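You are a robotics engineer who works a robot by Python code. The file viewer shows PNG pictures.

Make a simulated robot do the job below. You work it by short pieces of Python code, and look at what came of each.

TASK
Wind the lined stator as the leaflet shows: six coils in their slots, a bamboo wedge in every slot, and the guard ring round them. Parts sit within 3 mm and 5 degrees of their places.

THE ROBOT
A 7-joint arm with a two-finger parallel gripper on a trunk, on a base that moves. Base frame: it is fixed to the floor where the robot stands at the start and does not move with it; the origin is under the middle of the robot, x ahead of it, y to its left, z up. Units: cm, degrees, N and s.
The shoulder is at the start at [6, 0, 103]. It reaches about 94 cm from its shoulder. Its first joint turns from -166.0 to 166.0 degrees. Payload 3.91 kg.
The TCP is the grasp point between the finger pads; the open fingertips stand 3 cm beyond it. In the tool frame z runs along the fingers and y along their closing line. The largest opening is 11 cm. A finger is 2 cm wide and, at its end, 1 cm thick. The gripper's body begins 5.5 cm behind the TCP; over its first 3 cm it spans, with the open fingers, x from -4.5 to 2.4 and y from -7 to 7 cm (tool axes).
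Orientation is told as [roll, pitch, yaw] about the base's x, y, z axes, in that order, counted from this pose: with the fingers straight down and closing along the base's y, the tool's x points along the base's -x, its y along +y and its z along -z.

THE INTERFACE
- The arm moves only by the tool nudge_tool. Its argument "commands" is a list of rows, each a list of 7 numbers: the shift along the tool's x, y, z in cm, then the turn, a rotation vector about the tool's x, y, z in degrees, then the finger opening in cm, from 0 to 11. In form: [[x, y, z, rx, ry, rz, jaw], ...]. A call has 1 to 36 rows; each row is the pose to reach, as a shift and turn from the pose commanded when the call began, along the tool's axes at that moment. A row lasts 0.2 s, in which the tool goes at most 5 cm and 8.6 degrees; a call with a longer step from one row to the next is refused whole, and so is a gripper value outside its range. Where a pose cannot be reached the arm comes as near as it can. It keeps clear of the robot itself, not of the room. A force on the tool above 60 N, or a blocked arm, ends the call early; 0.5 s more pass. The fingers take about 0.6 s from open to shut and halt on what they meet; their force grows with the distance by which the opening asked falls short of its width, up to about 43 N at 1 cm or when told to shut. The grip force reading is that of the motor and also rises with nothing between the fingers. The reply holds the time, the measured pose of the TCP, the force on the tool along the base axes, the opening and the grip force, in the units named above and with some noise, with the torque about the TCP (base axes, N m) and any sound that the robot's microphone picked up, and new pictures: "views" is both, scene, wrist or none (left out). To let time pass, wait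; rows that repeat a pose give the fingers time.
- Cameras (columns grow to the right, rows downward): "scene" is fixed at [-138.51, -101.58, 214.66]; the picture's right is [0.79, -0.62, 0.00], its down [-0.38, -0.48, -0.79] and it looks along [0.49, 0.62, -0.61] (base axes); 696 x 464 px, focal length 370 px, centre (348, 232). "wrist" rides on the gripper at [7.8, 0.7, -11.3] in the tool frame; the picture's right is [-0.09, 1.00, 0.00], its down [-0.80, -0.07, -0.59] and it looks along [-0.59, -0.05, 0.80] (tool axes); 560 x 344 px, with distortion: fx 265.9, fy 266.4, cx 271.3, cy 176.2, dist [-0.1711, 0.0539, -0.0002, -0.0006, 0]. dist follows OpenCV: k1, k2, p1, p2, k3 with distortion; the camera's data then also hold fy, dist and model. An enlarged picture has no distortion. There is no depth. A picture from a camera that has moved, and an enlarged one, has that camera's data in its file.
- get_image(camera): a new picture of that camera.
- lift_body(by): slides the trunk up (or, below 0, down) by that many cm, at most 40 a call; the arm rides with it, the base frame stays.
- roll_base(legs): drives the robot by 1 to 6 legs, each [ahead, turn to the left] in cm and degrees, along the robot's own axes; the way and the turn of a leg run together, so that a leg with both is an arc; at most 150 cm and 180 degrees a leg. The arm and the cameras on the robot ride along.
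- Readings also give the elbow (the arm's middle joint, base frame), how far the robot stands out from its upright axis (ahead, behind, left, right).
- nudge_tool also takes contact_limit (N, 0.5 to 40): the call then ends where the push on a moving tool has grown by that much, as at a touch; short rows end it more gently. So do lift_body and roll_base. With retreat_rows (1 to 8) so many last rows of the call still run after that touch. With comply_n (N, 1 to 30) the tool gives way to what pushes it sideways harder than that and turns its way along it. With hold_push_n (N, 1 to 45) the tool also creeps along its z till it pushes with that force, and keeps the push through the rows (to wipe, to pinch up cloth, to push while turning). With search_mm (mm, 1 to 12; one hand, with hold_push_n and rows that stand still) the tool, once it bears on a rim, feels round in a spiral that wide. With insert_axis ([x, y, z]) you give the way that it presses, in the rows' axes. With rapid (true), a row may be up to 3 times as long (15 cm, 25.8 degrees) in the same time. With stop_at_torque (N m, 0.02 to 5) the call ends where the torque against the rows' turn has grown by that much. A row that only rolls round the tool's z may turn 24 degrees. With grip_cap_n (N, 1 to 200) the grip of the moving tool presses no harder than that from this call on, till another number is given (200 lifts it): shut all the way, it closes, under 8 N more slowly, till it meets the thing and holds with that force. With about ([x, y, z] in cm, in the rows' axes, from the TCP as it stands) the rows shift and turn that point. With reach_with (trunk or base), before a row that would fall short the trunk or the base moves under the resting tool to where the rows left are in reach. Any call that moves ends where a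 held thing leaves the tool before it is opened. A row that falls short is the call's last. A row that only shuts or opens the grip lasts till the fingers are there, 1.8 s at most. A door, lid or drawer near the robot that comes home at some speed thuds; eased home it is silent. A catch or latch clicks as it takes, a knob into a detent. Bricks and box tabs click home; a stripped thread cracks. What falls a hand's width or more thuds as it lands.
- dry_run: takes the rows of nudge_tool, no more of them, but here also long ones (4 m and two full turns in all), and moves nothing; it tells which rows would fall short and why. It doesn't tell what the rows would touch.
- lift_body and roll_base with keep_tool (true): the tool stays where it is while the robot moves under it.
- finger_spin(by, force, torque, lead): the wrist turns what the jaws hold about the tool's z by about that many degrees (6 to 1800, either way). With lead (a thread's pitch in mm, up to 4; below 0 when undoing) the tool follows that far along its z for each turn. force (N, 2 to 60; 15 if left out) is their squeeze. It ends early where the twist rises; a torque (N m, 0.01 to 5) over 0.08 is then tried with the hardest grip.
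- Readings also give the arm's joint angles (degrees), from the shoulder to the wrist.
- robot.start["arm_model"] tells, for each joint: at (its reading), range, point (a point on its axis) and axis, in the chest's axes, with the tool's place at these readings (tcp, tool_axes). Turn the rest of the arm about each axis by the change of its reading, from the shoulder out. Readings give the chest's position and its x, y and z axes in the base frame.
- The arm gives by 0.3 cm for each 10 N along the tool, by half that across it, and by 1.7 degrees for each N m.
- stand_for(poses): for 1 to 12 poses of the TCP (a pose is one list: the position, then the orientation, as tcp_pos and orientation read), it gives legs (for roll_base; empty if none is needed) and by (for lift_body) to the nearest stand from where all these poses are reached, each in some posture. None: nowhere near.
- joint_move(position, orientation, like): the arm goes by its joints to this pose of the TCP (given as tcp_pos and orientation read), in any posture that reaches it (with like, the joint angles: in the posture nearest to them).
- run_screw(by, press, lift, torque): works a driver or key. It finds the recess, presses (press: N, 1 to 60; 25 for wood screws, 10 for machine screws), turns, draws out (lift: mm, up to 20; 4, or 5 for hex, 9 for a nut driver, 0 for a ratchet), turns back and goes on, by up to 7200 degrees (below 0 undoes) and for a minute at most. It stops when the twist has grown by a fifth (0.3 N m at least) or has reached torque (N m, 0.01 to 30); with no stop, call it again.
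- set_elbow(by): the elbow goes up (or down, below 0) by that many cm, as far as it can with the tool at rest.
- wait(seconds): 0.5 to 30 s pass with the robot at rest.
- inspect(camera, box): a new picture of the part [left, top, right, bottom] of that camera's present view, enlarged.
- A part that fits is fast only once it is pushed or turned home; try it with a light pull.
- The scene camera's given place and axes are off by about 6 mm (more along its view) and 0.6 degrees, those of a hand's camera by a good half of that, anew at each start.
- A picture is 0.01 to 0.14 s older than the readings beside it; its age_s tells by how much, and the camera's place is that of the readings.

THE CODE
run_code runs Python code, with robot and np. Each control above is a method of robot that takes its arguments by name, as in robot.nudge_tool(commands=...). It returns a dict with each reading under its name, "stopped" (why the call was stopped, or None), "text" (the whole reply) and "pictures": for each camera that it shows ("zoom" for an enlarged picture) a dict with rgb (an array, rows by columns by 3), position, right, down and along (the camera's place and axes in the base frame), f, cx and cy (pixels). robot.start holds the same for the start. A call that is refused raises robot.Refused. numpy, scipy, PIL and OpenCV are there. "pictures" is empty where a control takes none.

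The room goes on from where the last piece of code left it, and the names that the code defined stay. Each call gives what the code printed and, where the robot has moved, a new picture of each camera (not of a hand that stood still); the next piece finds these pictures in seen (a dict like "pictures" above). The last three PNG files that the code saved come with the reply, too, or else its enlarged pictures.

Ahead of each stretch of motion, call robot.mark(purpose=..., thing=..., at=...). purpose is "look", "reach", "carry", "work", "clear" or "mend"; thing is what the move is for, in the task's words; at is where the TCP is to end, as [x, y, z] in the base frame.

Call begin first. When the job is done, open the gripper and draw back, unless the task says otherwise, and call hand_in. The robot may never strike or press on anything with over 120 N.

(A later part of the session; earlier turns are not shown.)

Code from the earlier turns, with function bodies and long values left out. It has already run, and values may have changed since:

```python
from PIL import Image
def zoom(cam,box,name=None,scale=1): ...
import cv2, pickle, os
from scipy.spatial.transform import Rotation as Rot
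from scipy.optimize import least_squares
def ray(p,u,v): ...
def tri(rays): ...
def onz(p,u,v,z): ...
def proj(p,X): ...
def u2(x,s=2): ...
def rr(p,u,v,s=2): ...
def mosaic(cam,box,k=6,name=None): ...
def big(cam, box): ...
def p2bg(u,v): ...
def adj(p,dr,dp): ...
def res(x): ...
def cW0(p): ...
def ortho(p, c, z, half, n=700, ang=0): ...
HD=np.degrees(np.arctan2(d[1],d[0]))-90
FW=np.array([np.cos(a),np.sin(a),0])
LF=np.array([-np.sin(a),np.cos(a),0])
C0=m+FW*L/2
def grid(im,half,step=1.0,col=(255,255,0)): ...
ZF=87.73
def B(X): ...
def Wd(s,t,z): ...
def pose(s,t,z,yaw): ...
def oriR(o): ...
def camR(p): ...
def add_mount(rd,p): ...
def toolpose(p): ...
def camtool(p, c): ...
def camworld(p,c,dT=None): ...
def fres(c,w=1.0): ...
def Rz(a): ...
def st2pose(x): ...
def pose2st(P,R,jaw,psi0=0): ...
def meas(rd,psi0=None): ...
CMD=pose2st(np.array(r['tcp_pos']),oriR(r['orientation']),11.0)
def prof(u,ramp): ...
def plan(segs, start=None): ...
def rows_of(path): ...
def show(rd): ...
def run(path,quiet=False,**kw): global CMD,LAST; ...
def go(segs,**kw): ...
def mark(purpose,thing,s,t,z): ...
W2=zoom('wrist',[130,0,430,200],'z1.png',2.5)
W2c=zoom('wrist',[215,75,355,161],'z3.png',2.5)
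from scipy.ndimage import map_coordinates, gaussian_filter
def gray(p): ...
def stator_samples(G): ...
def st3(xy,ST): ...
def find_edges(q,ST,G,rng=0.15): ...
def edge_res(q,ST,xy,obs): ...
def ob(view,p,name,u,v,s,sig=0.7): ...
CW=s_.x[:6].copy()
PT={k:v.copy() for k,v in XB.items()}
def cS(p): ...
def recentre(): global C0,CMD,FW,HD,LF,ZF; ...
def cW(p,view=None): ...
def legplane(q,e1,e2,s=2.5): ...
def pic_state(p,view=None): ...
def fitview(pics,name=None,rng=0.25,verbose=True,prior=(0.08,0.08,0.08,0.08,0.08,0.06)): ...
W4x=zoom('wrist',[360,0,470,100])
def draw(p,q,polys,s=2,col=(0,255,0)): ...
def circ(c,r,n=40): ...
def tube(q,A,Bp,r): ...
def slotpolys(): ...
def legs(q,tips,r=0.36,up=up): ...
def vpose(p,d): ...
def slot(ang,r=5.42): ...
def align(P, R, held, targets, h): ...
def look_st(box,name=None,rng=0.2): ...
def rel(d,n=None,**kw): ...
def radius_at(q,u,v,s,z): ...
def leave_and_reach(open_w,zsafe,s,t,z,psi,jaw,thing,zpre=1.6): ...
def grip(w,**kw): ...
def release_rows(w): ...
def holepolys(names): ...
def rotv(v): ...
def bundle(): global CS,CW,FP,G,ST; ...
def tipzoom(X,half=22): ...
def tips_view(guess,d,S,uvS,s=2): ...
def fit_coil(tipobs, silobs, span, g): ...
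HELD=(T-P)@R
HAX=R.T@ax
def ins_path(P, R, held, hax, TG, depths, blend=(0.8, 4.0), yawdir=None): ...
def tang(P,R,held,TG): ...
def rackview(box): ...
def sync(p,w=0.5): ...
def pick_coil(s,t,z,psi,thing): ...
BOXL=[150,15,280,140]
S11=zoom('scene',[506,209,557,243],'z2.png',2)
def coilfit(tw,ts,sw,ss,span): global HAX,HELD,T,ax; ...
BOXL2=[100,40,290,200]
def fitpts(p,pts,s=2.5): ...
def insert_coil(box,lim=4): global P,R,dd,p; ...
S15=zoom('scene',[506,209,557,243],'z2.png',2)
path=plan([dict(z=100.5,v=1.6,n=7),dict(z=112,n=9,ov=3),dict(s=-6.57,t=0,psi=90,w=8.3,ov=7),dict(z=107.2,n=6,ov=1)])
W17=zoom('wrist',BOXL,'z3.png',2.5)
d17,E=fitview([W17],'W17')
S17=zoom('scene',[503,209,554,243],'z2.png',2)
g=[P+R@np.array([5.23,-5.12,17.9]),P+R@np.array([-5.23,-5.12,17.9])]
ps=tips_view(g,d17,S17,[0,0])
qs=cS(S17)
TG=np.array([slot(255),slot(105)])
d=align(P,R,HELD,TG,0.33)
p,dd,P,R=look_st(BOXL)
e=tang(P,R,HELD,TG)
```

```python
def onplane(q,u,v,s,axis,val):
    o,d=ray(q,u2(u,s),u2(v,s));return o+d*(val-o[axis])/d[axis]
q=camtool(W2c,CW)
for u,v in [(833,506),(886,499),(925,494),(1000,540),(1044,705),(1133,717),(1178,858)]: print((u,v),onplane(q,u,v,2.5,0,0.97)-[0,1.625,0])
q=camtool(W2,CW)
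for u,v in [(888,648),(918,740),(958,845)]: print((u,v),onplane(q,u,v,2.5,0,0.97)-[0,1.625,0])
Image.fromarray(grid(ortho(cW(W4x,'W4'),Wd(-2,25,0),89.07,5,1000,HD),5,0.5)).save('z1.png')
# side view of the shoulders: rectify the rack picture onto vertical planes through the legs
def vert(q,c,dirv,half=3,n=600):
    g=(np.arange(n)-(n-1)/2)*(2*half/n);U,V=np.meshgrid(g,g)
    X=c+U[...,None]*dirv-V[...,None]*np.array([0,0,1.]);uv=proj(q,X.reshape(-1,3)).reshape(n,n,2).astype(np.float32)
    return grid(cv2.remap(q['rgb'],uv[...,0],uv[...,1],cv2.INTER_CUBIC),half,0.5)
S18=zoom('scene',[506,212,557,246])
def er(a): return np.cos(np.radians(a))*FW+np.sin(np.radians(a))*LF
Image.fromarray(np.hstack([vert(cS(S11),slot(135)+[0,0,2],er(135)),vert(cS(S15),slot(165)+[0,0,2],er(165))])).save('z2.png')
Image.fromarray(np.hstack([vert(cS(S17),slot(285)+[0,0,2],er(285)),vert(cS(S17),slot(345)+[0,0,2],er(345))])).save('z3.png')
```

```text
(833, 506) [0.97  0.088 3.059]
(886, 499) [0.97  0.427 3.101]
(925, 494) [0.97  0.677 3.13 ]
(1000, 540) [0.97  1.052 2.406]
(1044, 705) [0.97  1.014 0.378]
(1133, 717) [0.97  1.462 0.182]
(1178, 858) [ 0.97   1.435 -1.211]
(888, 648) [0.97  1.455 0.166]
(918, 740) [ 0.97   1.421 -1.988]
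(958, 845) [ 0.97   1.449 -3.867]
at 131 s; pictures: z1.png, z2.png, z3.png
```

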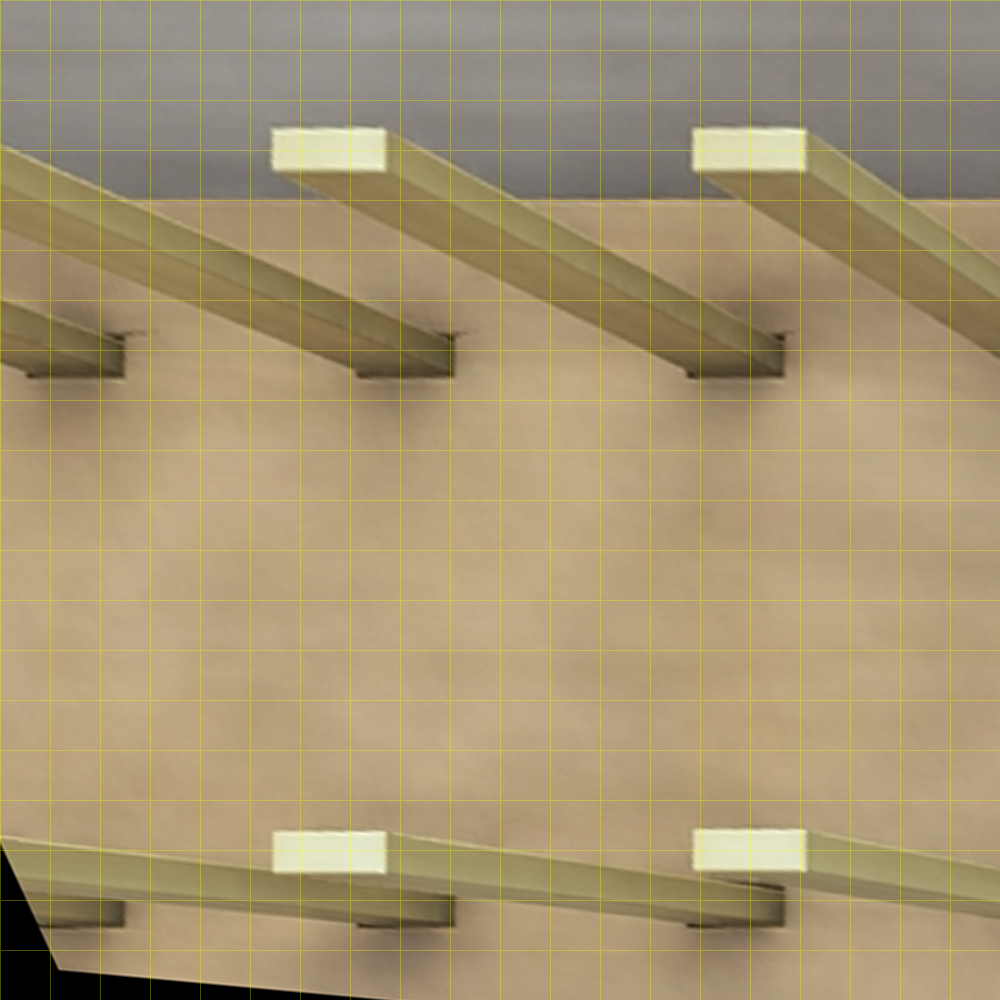

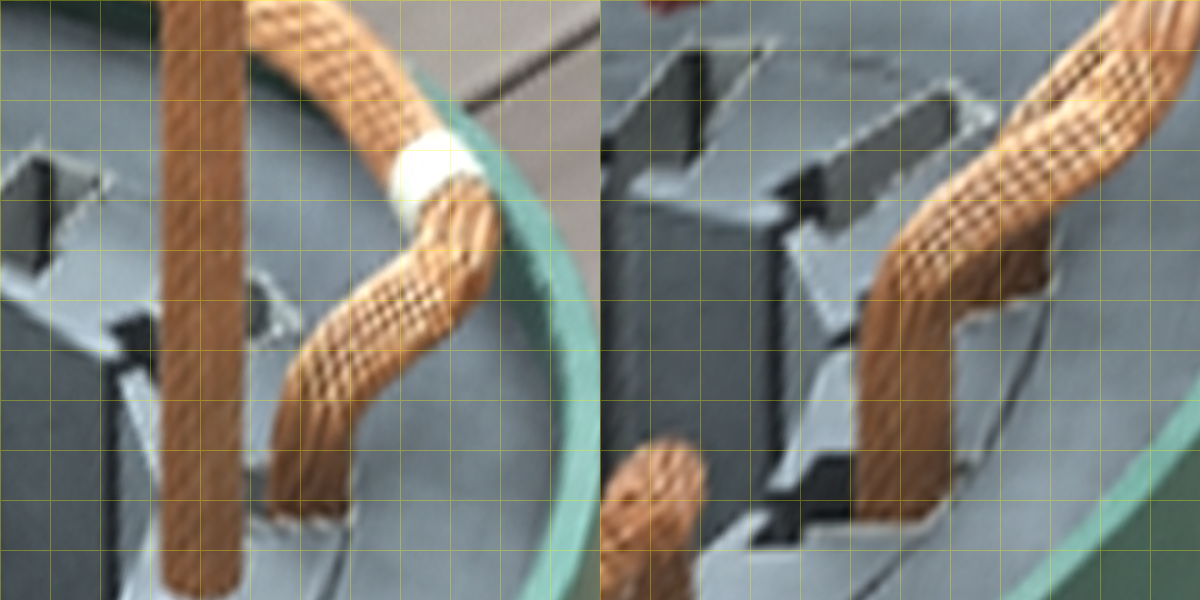

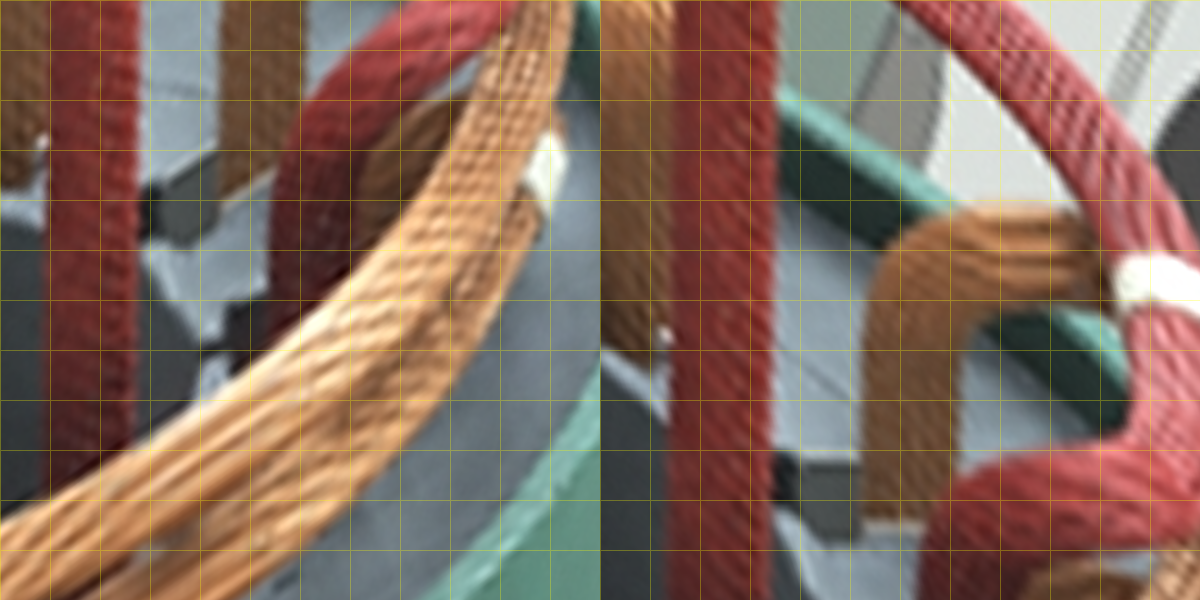

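```python
CMD[:4]=0.5*(meas(LAST)+pose2st(P,R,0,90))[:4];CMD[4:6]=[0.05,0.35]
WPOS={n:(s,22.48+4.2*k) for k,(a_,b_) in enumerate([('w6','w12'),('w5','w11'),('w4','w10'),('w3','w9'),('w2','w8'),('w1','w7')]) for n,s in((a_,-5.53),(b_,1.48))}
WTOP=89.07;ZG=WTOP-1.0+3.05
mark('clear','second red coil (front)',-6.6,0,98)
grip(2.0,quiet=True)
s,t=WPOS['w6'];mark('reach','bamboo wedge 1',s,t,ZG)
path=plan([dict(z=98,n=5),dict(s=s,t=t,psi=90,a=0,b=0,ov=1),dict(z=ZG,n=7,ov=3)])
print(path[:,:3].round(1))
rd=run(path)
def wbox(c,R=np.eye(3),hw=0.56,ht=0.21): return np.array([c+R@np.array([a*hw,b*ht,0]) for a,b in[(1,1),(1,-1),(-1,-1),(-1,1),(1,1)]])
RB=np.c_[LF,FW,[0,0,-1]]
W20=zoom('wrist',[215,70,335,170]);print(pic_state(W20))
Image.fromarray(draw(W20,cW(W20),[wbox(Wd(*WPOS[n],z),RB) for n in WPOS for z in(WTOP,81.37)],2.5)).save('z1.png')
_=zoom('scene',[506,212,557,246],'z2.png',2)
```

```text
[[-6.6  0.1 95.1]
 [-6.6  0.1 95.9]
 [-6.6  0.1 97.1]
 [-6.6  0.1 97.9]
 [-6.6  0.4 98. ]
 [-6.5  2.3 98. ]
 [-6.3  5.7 98. ]
 [-6.1  9.4 98. ]
 [-6.  13.2 98. ]
 [-5.8 16.9 98. ]
 [-5.6 20.3 97.9]
 [-5.5 22.2 97. ]
 [-5.5 22.5 95.4]
 [-5.5 22.5 93.7]
 [-5.5 22.5 92.1]
 [-5.5 22.5 91.3]
 [-5.5 22.5 91.1]]
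t 135.1 stopped None | cmd [-5.53 22.48 91.12 90.    0.    0.    2.  ] | meas [-5.45 22.45 90.91 90.1   0.4  -0.1   1.99] | F(s,t,z) [ 0.2 -0.5  0.9] T [0.02, 0.01, 0.05] grip 0.0
    ["joints allow a turn about the tool's z of: [290.0, -170.0]"]
[-5.513 22.197 91.026 90.041  0.334  0.013  2.   ]
at 135 s; pictures: scene, wrist, z1.png, z2.png
```

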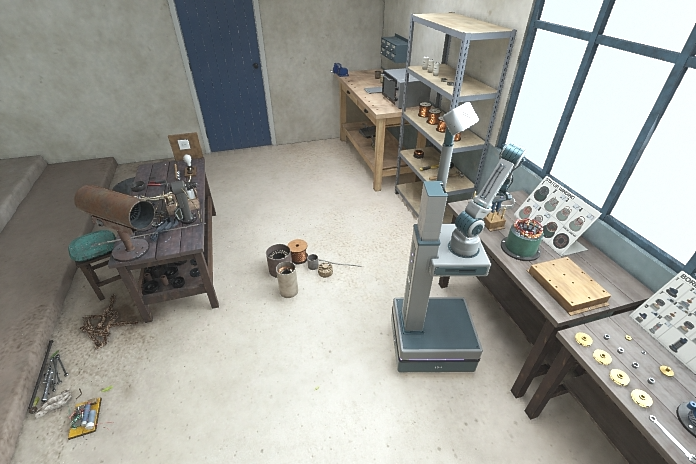

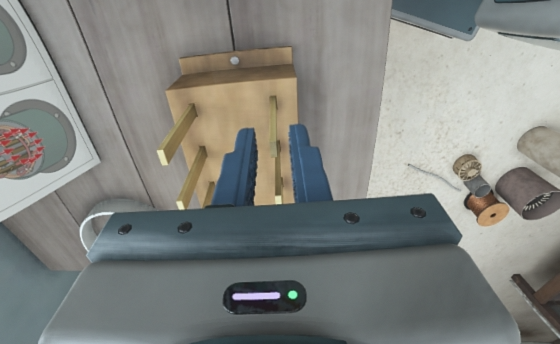

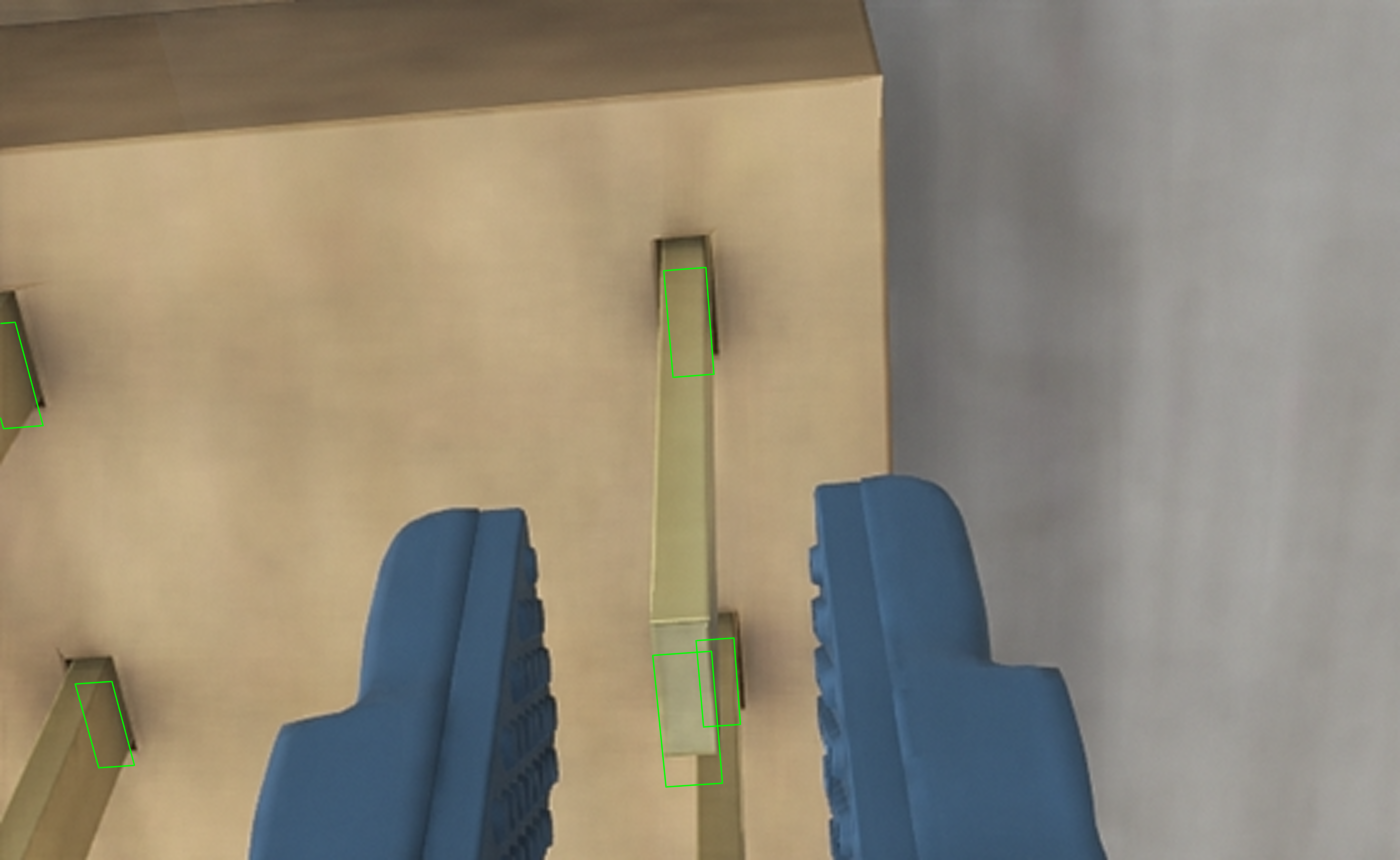

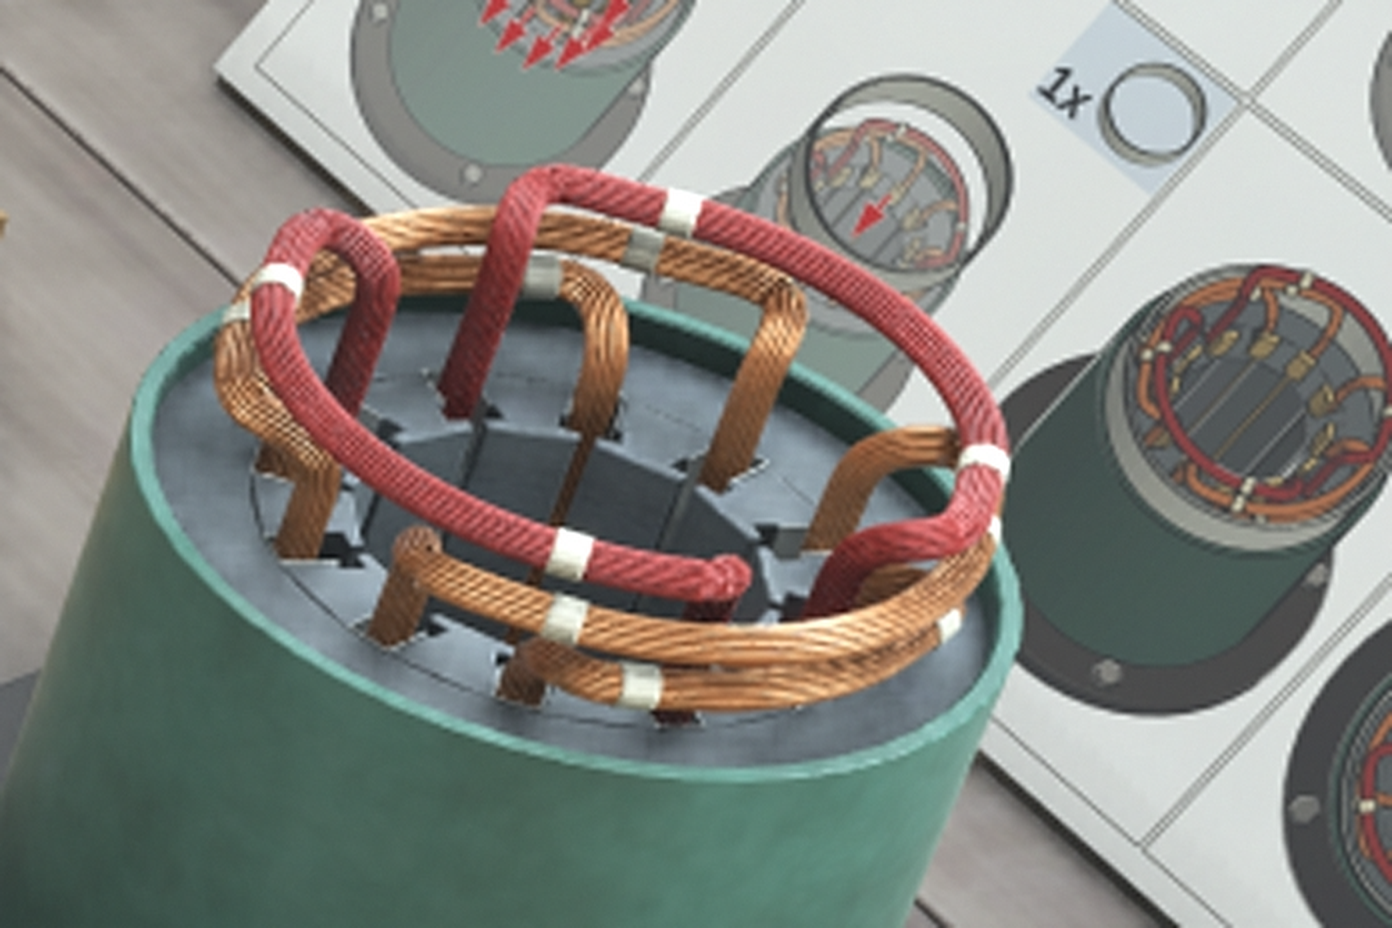

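```python
zs=[meas(LAST)[2],pic_state(W20)[2]-0.04]
print('top in tool',onz(camtool(W20,CW),u2(685,2.5),u2(688,2.5),1.9))
m0=meas(LAST)
rd=grip(0);zs.append(meas(LAST)[2]);L=np.mean(zs)-(WTOP-12.5);print('L',L,zs)
CMD[:3]=[-5.49,22.44,np.mean(zs)]
W21=zoom('wrist',[235,90,315,170],'z1.png',2.5)
def groove(th): return slot(th,4.5)
def appr(th):
    e=np.array([np.cos(np.radians(th)),np.sin(np.radians(th))]);return 0.18*e+0.1*np.sign(e[1])*np.array([0,1.])
def carry_wedge(th,psi,L,name):
    Gs=B(groove(th));u=appr(th);hv=Gs[:2]-u*0.95;hi=Gs[:2]-u*5.6
    mark('carry',name,Gs[0],Gs[1],ZF+L-8)
    zt=ZF+5.9+L
    dist=np.hypot(*(hi-CMD[:2]));rot=abs(psi-CMD[3])
    path=plan([dict(z=CMD[2]+6,n=5),dict(z=zt,n=7,ov=2),dict(s=hi[0],t=hi[1],psi=psi,a=0,b=0,ov=3),dict(s=hv[0],t=hv[1],z=ZF+1.3+L,n=6,ov=1)])
    tip=path[:,2]-L;rad=np.hypot(path[:,0],path[:,1])
    assert (tip[(rad<9.5)&(rad>4.6)]>93.3).all(),np.c_[rad,tip]
    assert (tip[np.hypot(*(path[:,:2]-CMD[:2]).T)>0.05]>82.2).all()
    return run(path)
rd=carry_wedge(165,75,L,'bamboo wedge 1')
W22=zoom('wrist',[175,10,385,140],'z2.png',2.5);d22,E=fitview([W22],'W22');print(pic_state(W22,'W22'))
S22=zoom('scene',[506,212,557,246],'z3.png',2)
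```

```text
top in tool [0.019 0.032 1.9  ]
t 135.7 stopped None | cmd [-5.53 22.48 91.12 90.    0.    0.    0.  ] | meas [-5.44 22.47 90.9  90.1   0.3  -0.1   0.29] | F(s,t,z) [-1.1  0.4  0.2] T [-0.03, 0.03, -0.01] grip 43.1
    ['mean force: [-0.12, 0.04, -0.11]', "joints allow a turn about the tool's z of: [290.0, -170.0]"]
L 14.362106707828062 [np.float64(90.91), np.float64(90.98632012348419), np.float64(90.9)]
t 140.3 stopped None | cmd [ -4.18   1.03 103.74  75.     0.     0.     0.  ] | meas [ -4.34   1.25 103.76  75.2    0.    -0.1    0.29] | F(s,t,z) [ 0.1  0.1 -0.4] T [0.0, -0.03, 0.01] grip 43.3
    ["joints allow a turn about the tool's z of: [240.0, -100.0]"]
fitview [ 0.062 -0.018 -0.031  0.114  0.182 -0.021] n [200] rms 0.26
[ -4.32    1.123 103.844  75.196   0.148  -0.046   0.   ]
at 140 s; pictures: scene, wrist, z1.png, z2.png, z3.png
```

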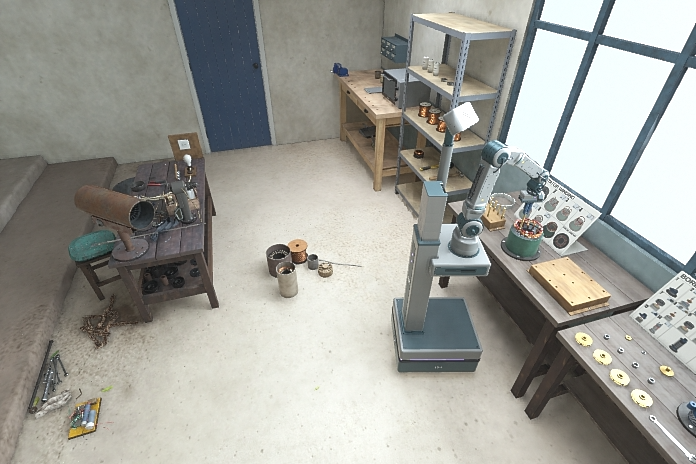

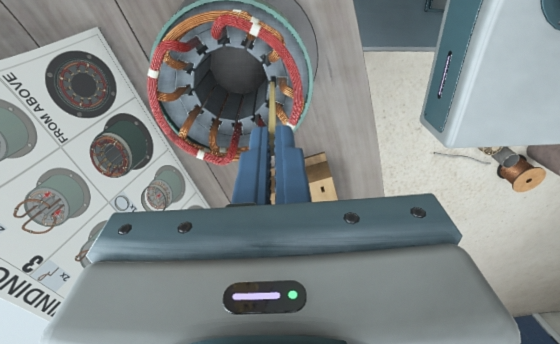

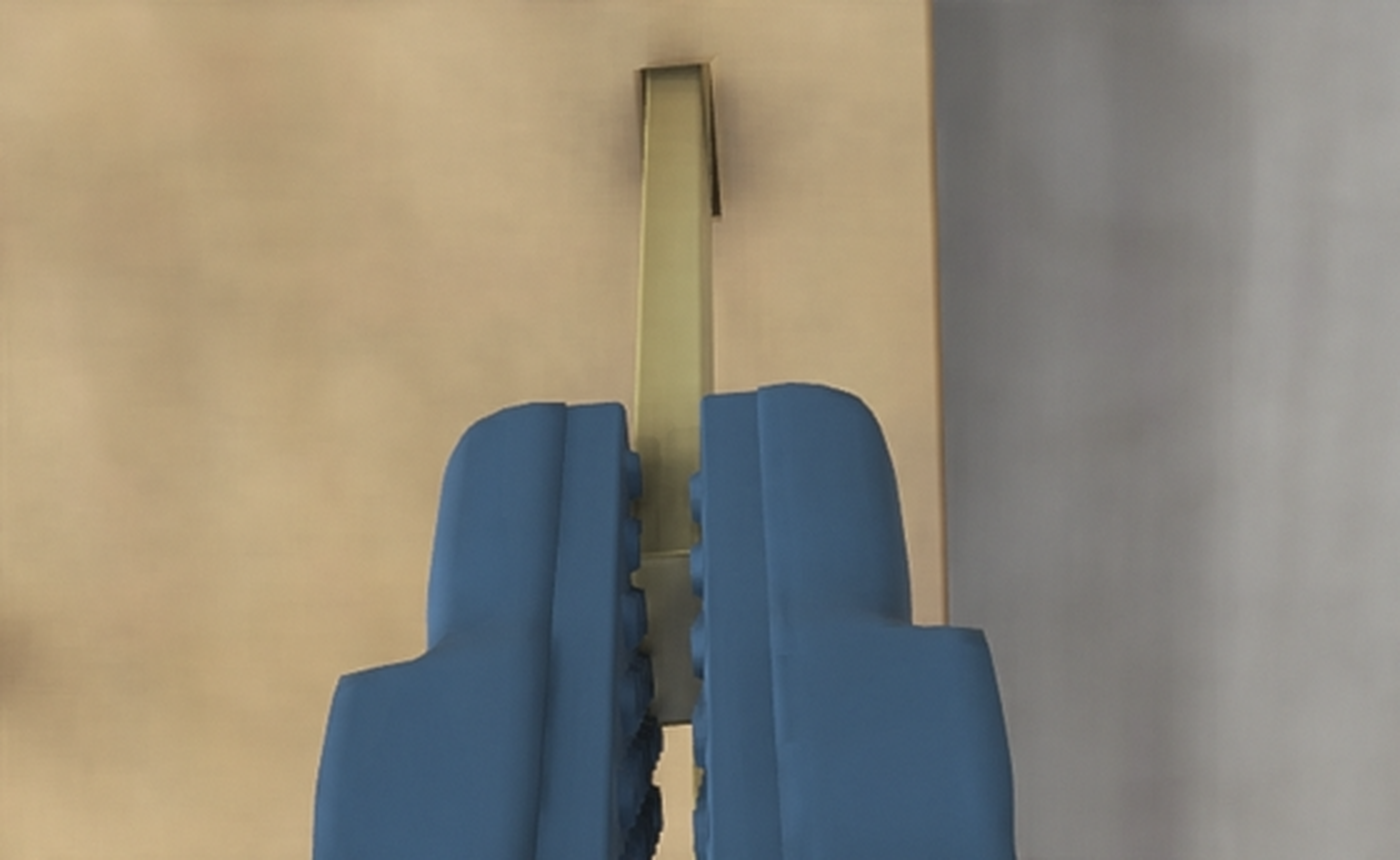

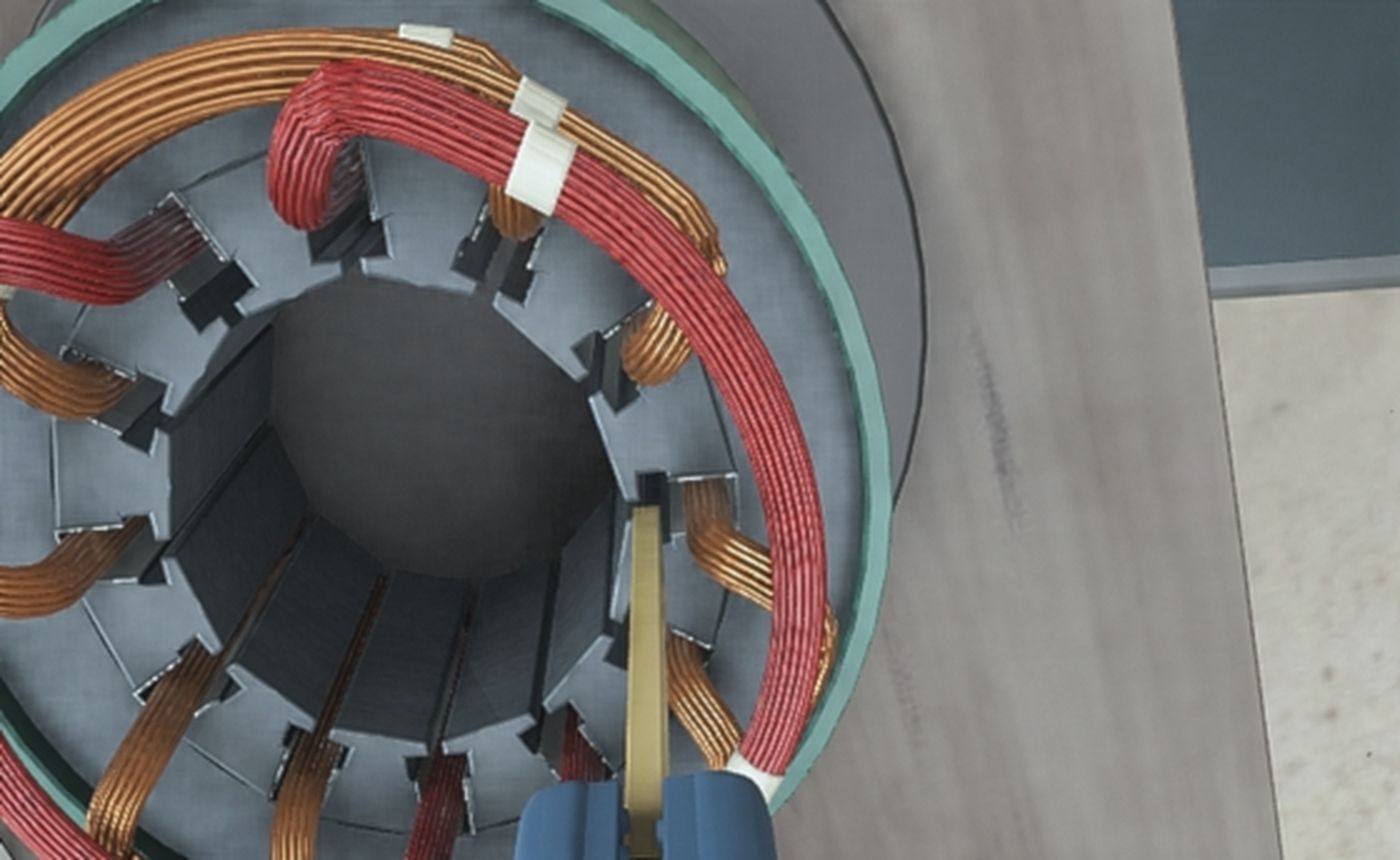

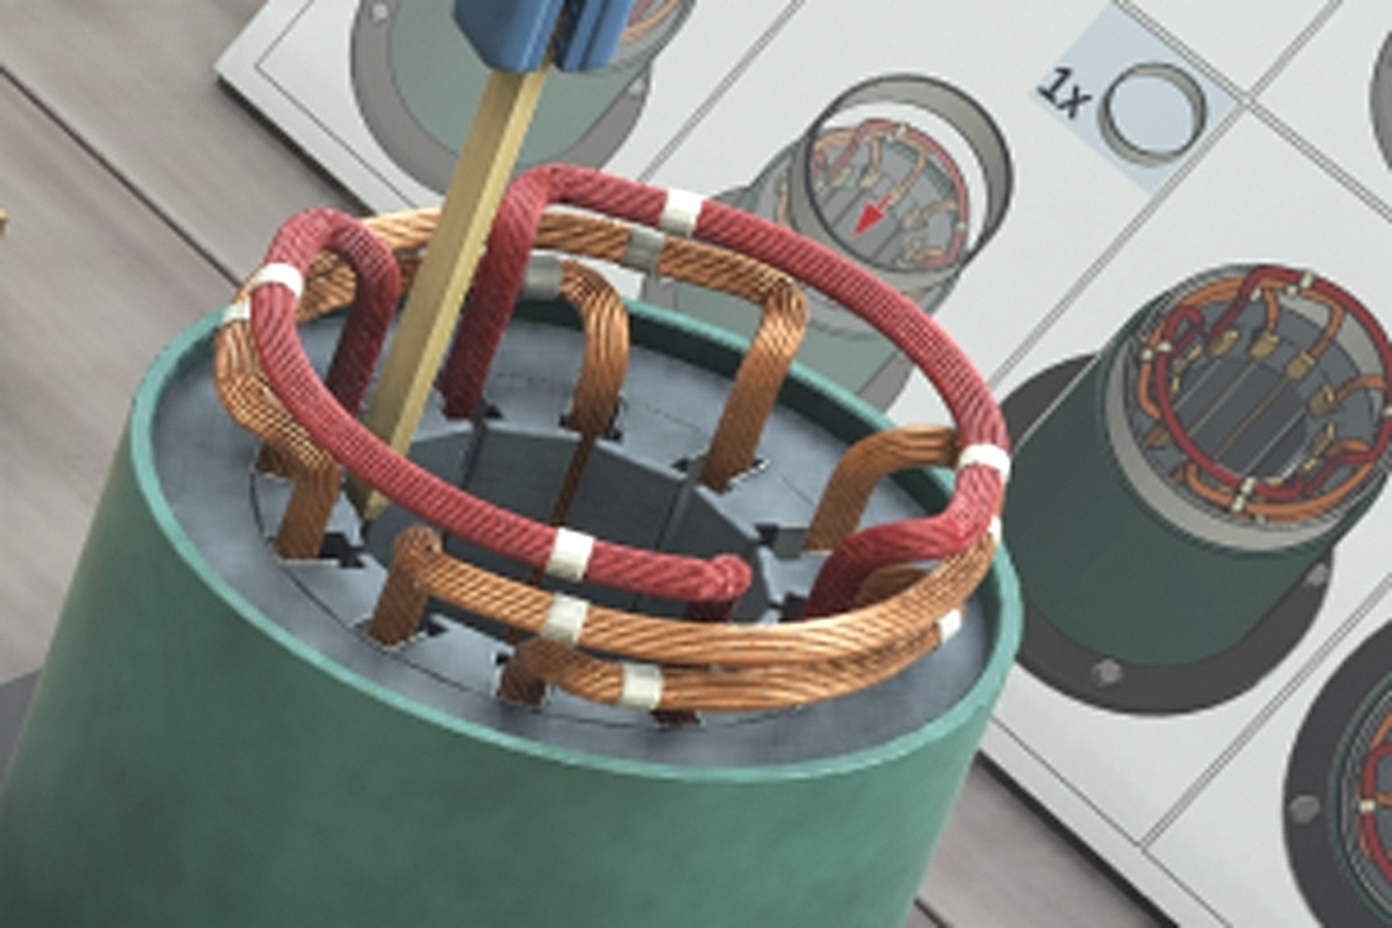

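```python
HW,HT=0.56,0.21
TIPBOX=[232,60,312,109]
def yellow(p):
    if '_y' not in p:
        a=p['rgb'].astype(np.float32);p['_y']=a[...,1]-a[...,2]+0.35*a.mean(2)
    return p['_y']
def edge1(q,pts,ts,sign,img):
    pr=0
    for X in pts:
        uv=proj(q,X);pr=pr+map_coordinates(img,[uv[:,1],uv[:,0]],order=1)/len(pts)
    g_=gaussian_filter(pr,3,order=1,mode='nearest')*sign;j=np.argmax(g_[6:-6])+6;return ts[j],g_[j]
def wedge_tip(p,L):
    q=camtool(p,CW);img=yellow(p);ts=np.arange(-0.45,0.4501,0.005);o=np.ones_like(ts);y0=0.0;x0=0.0
    tl=np.arange(-0.25,0.2501,0.005);ol=np.ones_like(tl)
    for it in range(2):
        a,ga=edge1(q,[np.c_[(x0+HW)*ol,-HT+y0+tl,z*ol] for z in L-np.array([1.5,1.8,2.1,2.4] if it==0 else [0.3,0.6,0.9,1.2])],tl,1,img)
        b,gb=edge1(q,[np.c_[(x0-HW)*ol,HT+y0+tl,z*ol] for z in L-np.array([0.2,0.4,0.6,0.8])],tl,-1,img)
        y0+=(a+b)/2 if abs(a-b)<0.06 else a
        c,gc=edge1(q,[np.c_[HW+ts,(y0+y)*o,L*o] for y in(-0.12,-0.06,0,0.06,0.12)],ts,-1,img);x0=c
    print('tip in tool %.3f %.3f  (left %.3f right %.3f) strengths'%(x0,y0,a,b),np.round([ga,gb,gc],1))
    return np.array([x0,y0,L])
def wedge_polys(P,R,tip,top=None):
    top=np.array([tip[0],tip[1],tip[2]-12.5]) if top is None else top
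    b0=wbox(tip,np.eye(3),HW,HT);b1=wbox(top,np.eye(3),HW,HT)
    return [P+b0@R.T]+[P+np.array([b0[i],b1[i]])@R.T for i in range(4)]
pt=zoom('wrist',TIPBOX);TIP=wedge_tip(pt,L)
P,R=vpose(W22,d22)
Image.fromarray(draw(pt,camworld(pt,CW,d22),wedge_polys(P,R,TIP)+slotpolys(),2.5)).save('z1.png')
Sz=zoom('scene',[512,212,540,236]);Image.fromarray(draw(Sz,cS(Sz),wedge_polys(P,R,TIP),2)).save('z2.png')
Image.fromarray(cv2.resize(Sz['rgb'],None,fx=2,fy=2,interpolation=cv2.INTER_CUBIC)).save('z3.png')
def werr(P,R,tip,th):
    X=P+R@tip-groove(th);e=er(th);et=np.cross([0,0,1],e);y=R[:,1]
    return np.array([X@e,X@et,X[2],(np.degrees(np.arctan2(y@et,y@e))+90)%180-90])
print('radial,tangential,height,yaw',werr(P,R,TIP,165))
```

```text
tip in tool -0.130 -0.005  (left -0.015 right -0.105) strengths [5.5 3.  5.3]
radial,tangential,height,yaw [-0.078 -0.108  1.404  0.196]
at 140 s; pictures: z1.png, z2.png, z3.png
```

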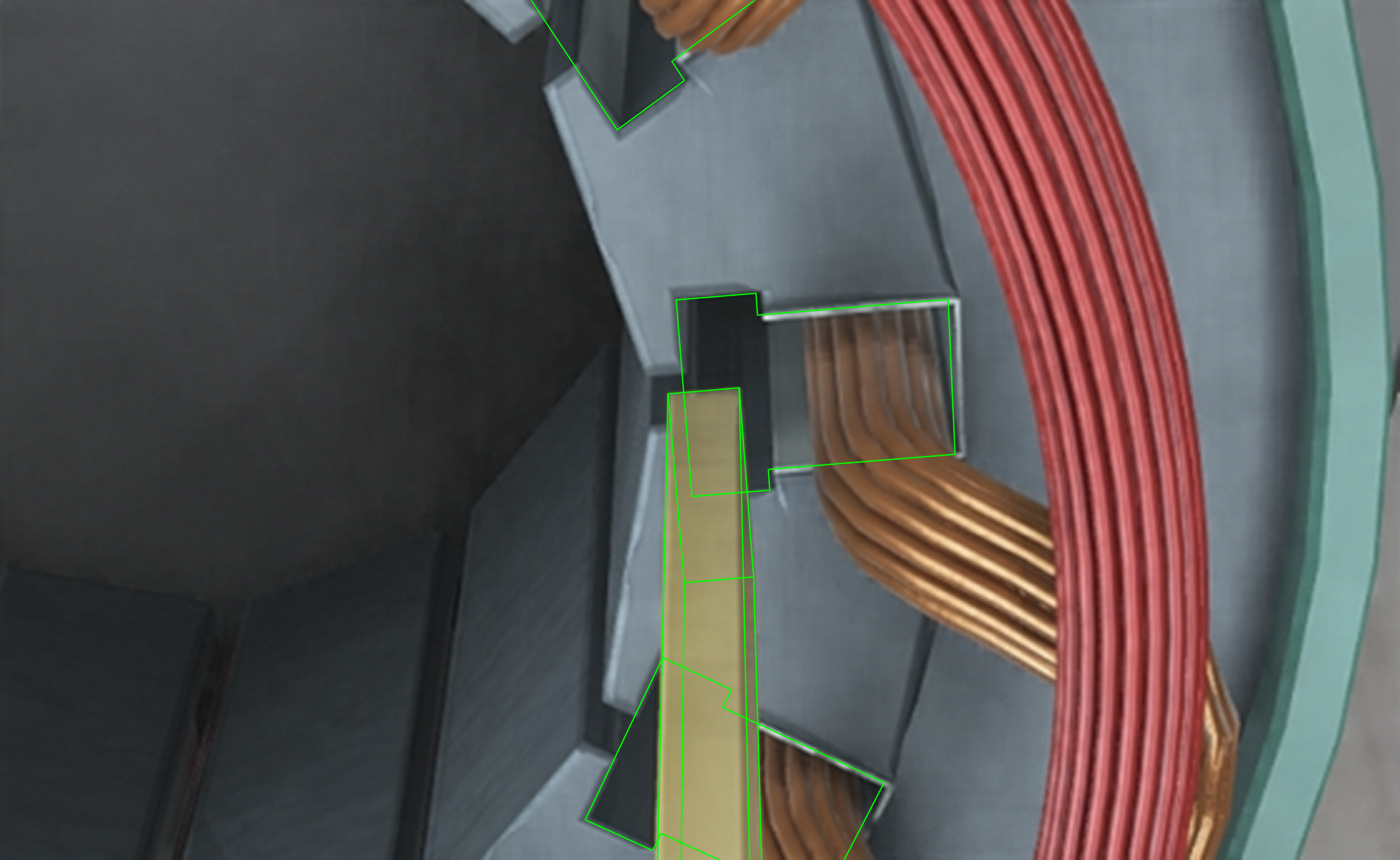

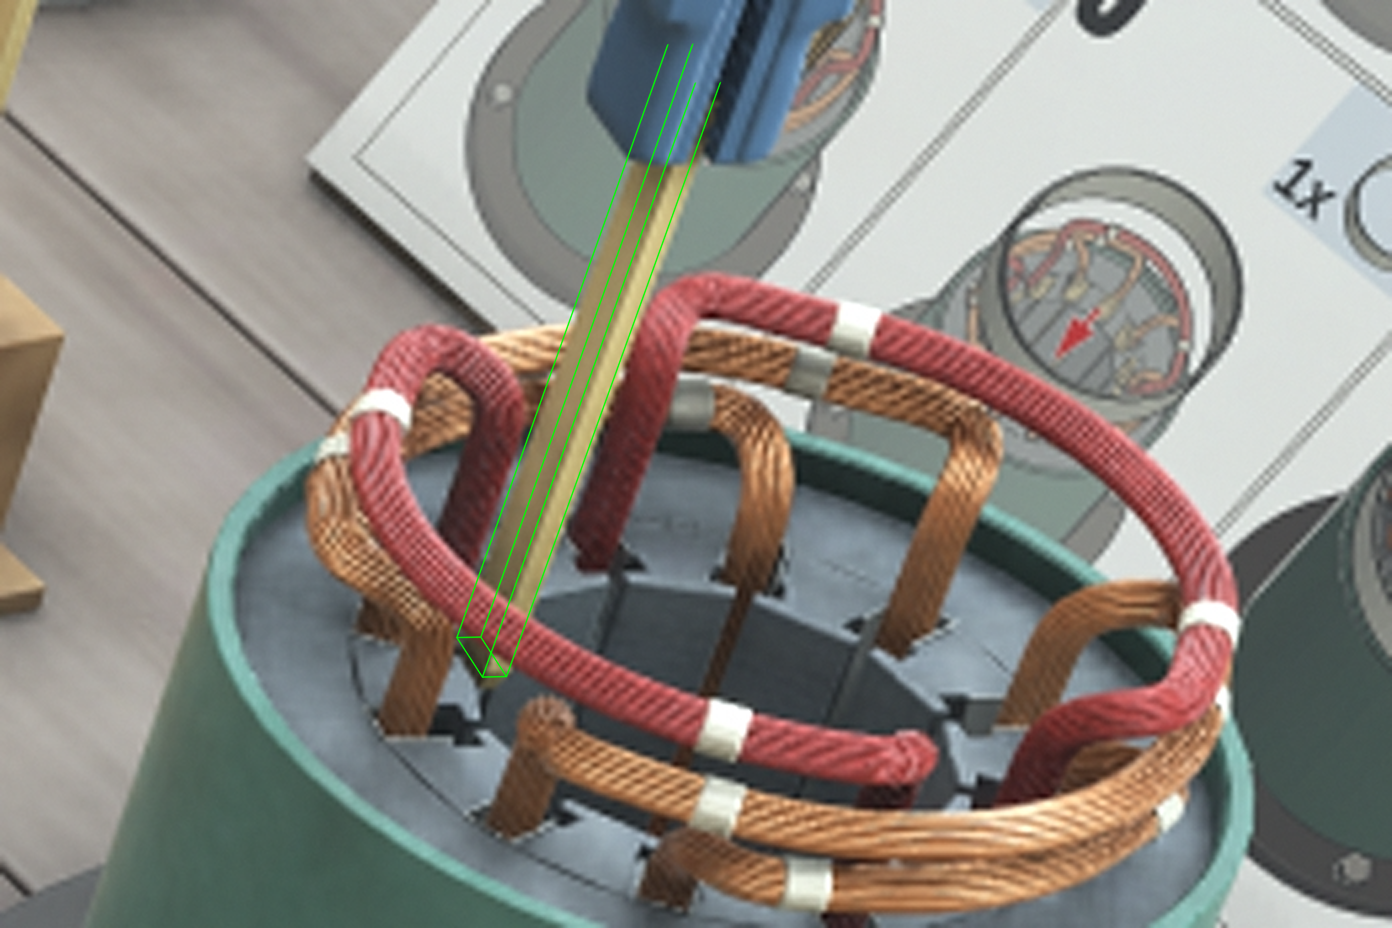

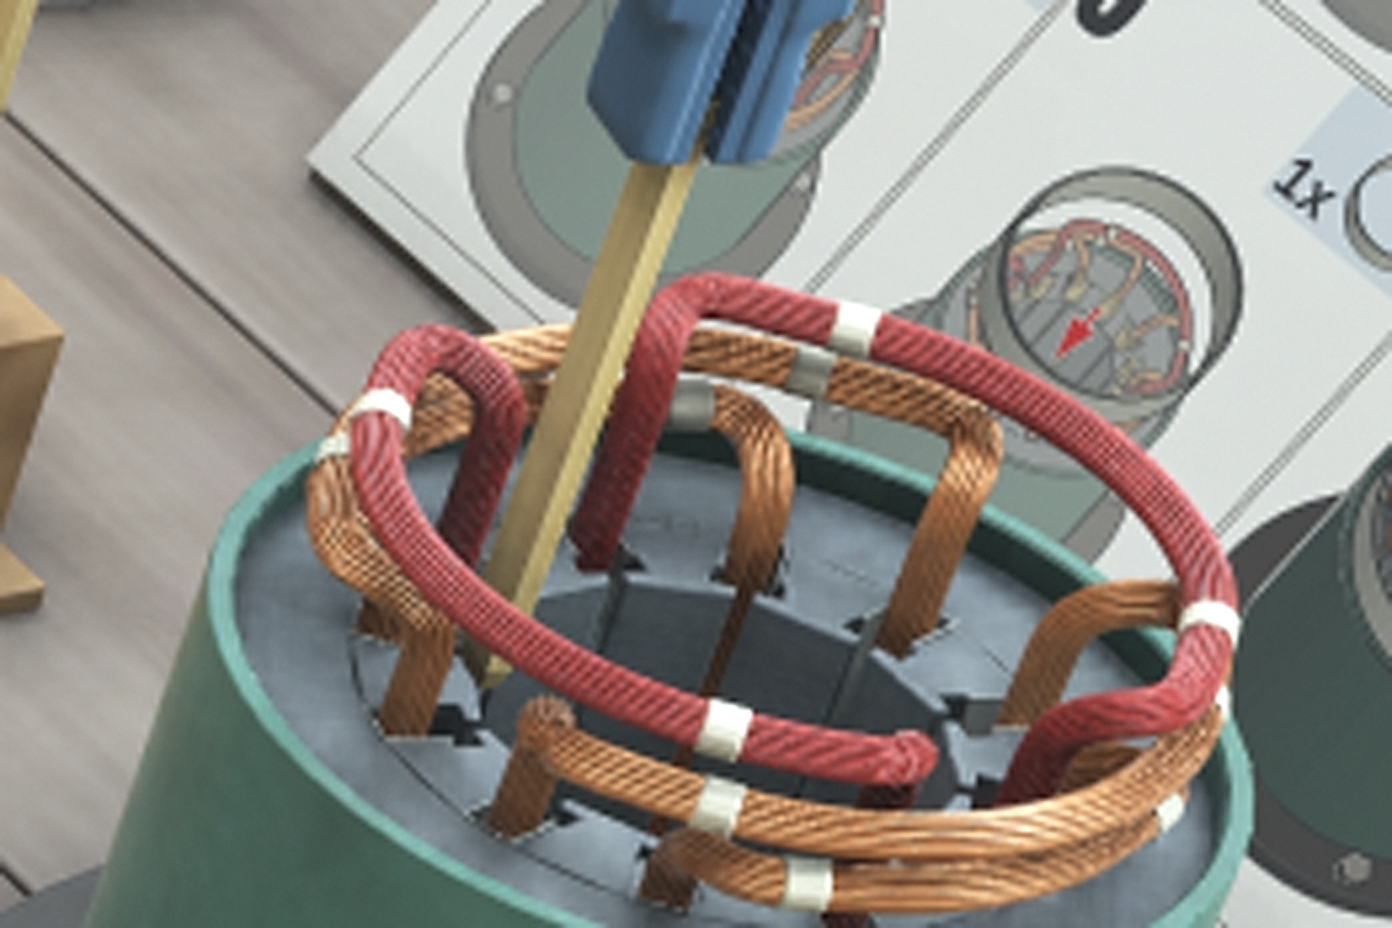

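```python
qz=cS(Sz);qt=camtool(pt,CW)
uv_end=proj(qt,TIP+[HW,0,0])[0]
def fw(x):
    x0,Lz,tl,ty=x;tip=np.array([x0,TIP[1],Lz]);ax_=np.array([tl,ty,-1.])
    r=[(proj(qt,tip+[HW,0,0])[0][1]-uv_end[1])/0.3]
    for (a,b),uv in [((1,1),(480,688)),((1,-1),(503,686))]: r+=list((proj(qz,P+R@(tip+[a*HW,b*HT,0]))[0]-u2(np.array(uv)))/1.0)
    for (a,b),uv in [((-1,1),(484,572)),((-1,1),(628,168)),((1,-1),(536,607)),((1,-1),(694,172)),((1,1),(511,602)),((1,1),(669,170))]:
        e=proj(qz,np.array([P+R@(tip+[a*HW,b*HT,0]+k*ax_) for k in(0,10)]));dv=(e[1]-e[0])/np.linalg.norm(e[1]-e[0]);w=u2(np.array(uv))-e[0];r.append(dv[0]*w[1]-dv[1]*w[0])
    return np.array(r+[ty/0.002])
so=least_squares(fw,[TIP[0],L,0,0]);print(so.x,np.degrees(so.x[2]),so.fun.round(1))
p_top=zoom('wrist',[235,90,315,170],'z1.png',2.5)
for z in(1.8,1.9,2.0): print(z,onz(camtool(W21,CW),u2(666,2.5),u2(555,2.5),z)-[HW,0,0])
# heights of the wedge tops, from a view of the rack
print([B(PT[k]).round(2) for k in('w6','w12','wc','wsc')])
```

```text
[-0.189 14.576  0.022  0.   ] 1.232522159852096 [-0.8 -1.4 -1.9 -0.9 -1.1  2.5 -0.6  2.8  0.   1.4 -0.5  0. ]
1.8 [ 0.074 -0.009  1.8  ]
1.9 [ 0.02  -0.014  1.9  ]
2.0 [-0.035 -0.019  2.   ]
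[array([-5.53, 22.47, 89.07]), array([ 1.47, 22.49, 89.07]), array([-7.45, 45.56, 81.25]), array([-2.  , 19.69, 76.58])]
at 140 s; pictures: z1.png
```

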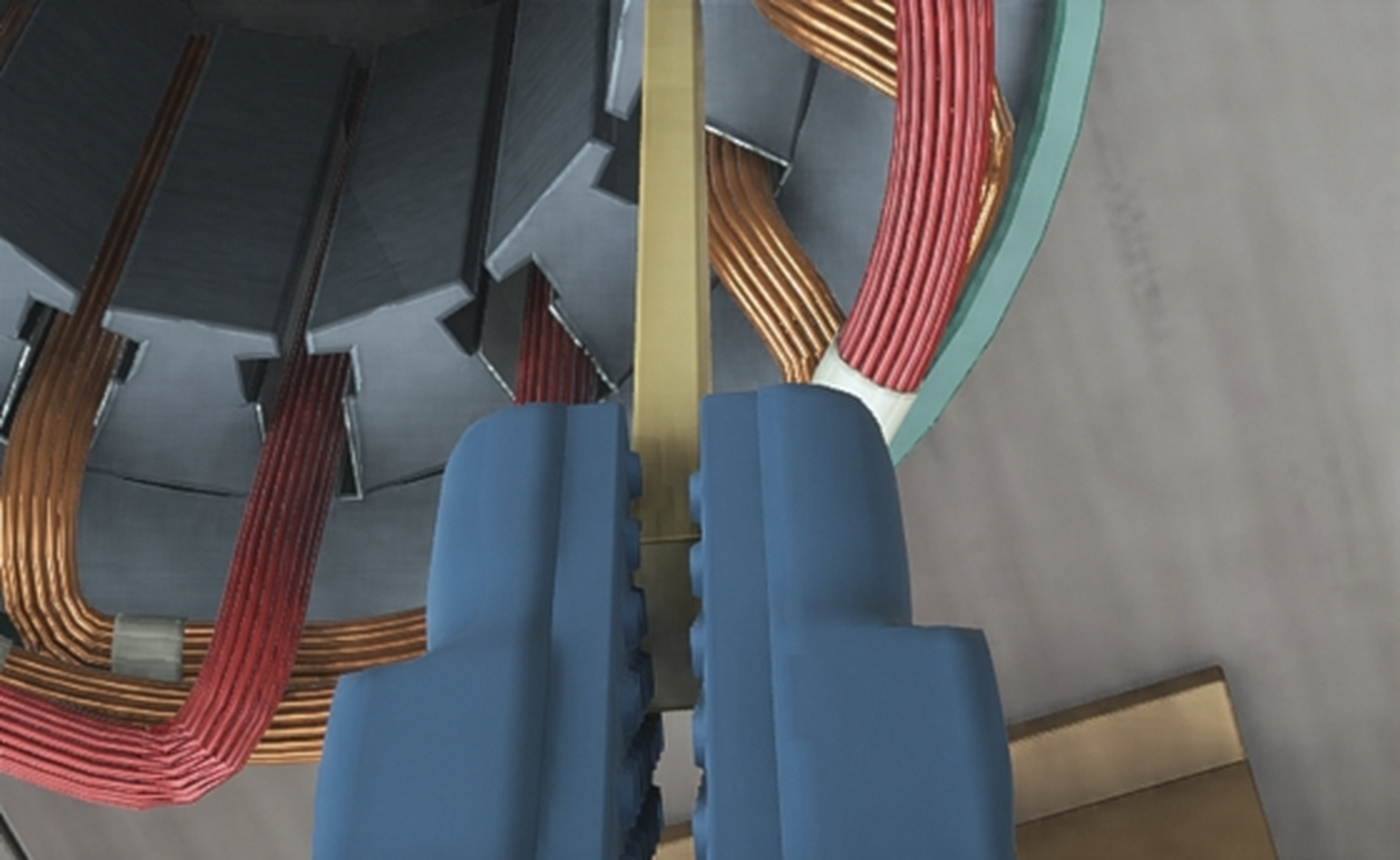

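```python
WLEN=12.68
TIP=np.array([so.x[0],TIP[1],so.x[1]]);WAX=np.array([0.021,0,-1.]);WAX/=np.linalg.norm(WAX)
def wdes(P,R,th,h,w=1.0,off=(0,0)):
    a=R@WAX;R1=Rot.from_rotvec(np.cross(a,[0,0,1.])*w).as_matrix()@R
    R2=Rz(-werr(P,R1,TIP,th)[3])@R1
    e=er(th);P2=groove(th)+[0,0,h]+off[0]*e+off[1]*np.cross([0,0,1],e)-R2@TIP
    return pose2st(P2,R2,CMD[6],CMD[3])-pose2st(P,R,CMD[6],CMD[3])
def stbox():
    p=robot.get_image(camera='wrist')['pictures']['wrist'];uv=proj(cW(p),circ(C0,6.1));l,t=np.maximum(uv.min(0),0);r_,b=np.minimum(uv.max(0),[560,200])
    return [int(l),int(t),int(r_),int(b)]
def wlook(th,save='z1.png',retip=True):
    global P,R,dd,pt,TIP
    pa=zoom('wrist',stbox());pt=zoom('wrist',TIPBOX)
    dd,E=fitview([pa,pt],None,0.35,prior=(0.08,0.08,0.08,0.15,0.15,0.06));P,R=vpose(pa,dd)
    if retip:
        t_=wedge_tip(pt,TIP[2]);TIP=t_
    e=werr(P,R,TIP,th);a=R@WAX;print('th',th,'radial %.3f tangential %.3f height %.2f yaw %.2f'%tuple(e),'lean r,t',np.degrees([a@er(th),a@np.cross([0,0,1],er(th))]).round(2),'tool',pose2st(P,R,0,CMD[3])[:6].round(2))
    if save:
        q=camworld(pt,CW,dd);Image.fromarray(draw(pt,q,wedge_polys(P,R,TIP)[:1]+slotpolys(),2)).save(save)
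    return e
e=wlook(165);d=wdes(P,R,165,0.35);print(d)
rd=go([rel(d,4)])
e=wlook(165)
```

```text
fitview [ 0.034 -0.006 -0.044  0.126  0.184 -0.036] n [192, 24] rms 0.29
tip in tool -0.195 -0.010  (left -0.020 right -0.110) strengths [5.5 3.1 5.2]
th 165 radial -0.094 tangential -0.175 height 1.18 yaw 0.18 lean r,t [0.15 1.22] tool [ -4.31   1.13 103.83  75.18   0.15  -0.02]
[-0.018  0.145 -0.825 -0.183 -0.155  1.219  0.   ]
t 141.6 stopped None | cmd [ -4.2    1.17 102.91  74.82  -0.15   1.22   0.  ] | meas [ -4.3    1.28 102.98  74.8   -0.1    0.9    0.29] | F(s,t,z) [-0.7  1.1 -0.2] T [-0.02, -0.01, 0.0] grip 43.3
    ["joints allow a turn about the tool's z of: [240.0, -100.0]"]
fitview [ 0.027 -0.02  -0.036  0.157  0.076 -0.023] n [205, 17] rms 0.31
tip in tool -0.190 -0.010  (left -0.020 right -0.110) strengths [5.2 3.4 4.7]
th 165 radial -0.033 tangential 0.049 height 0.43 yaw -0.20 lean r,t [-0.02  0.05] tool [ -4.3    1.21 103.08  74.8   -0.02   1.16]
at 142 s; pictures: scene, wrist, z1.png
```

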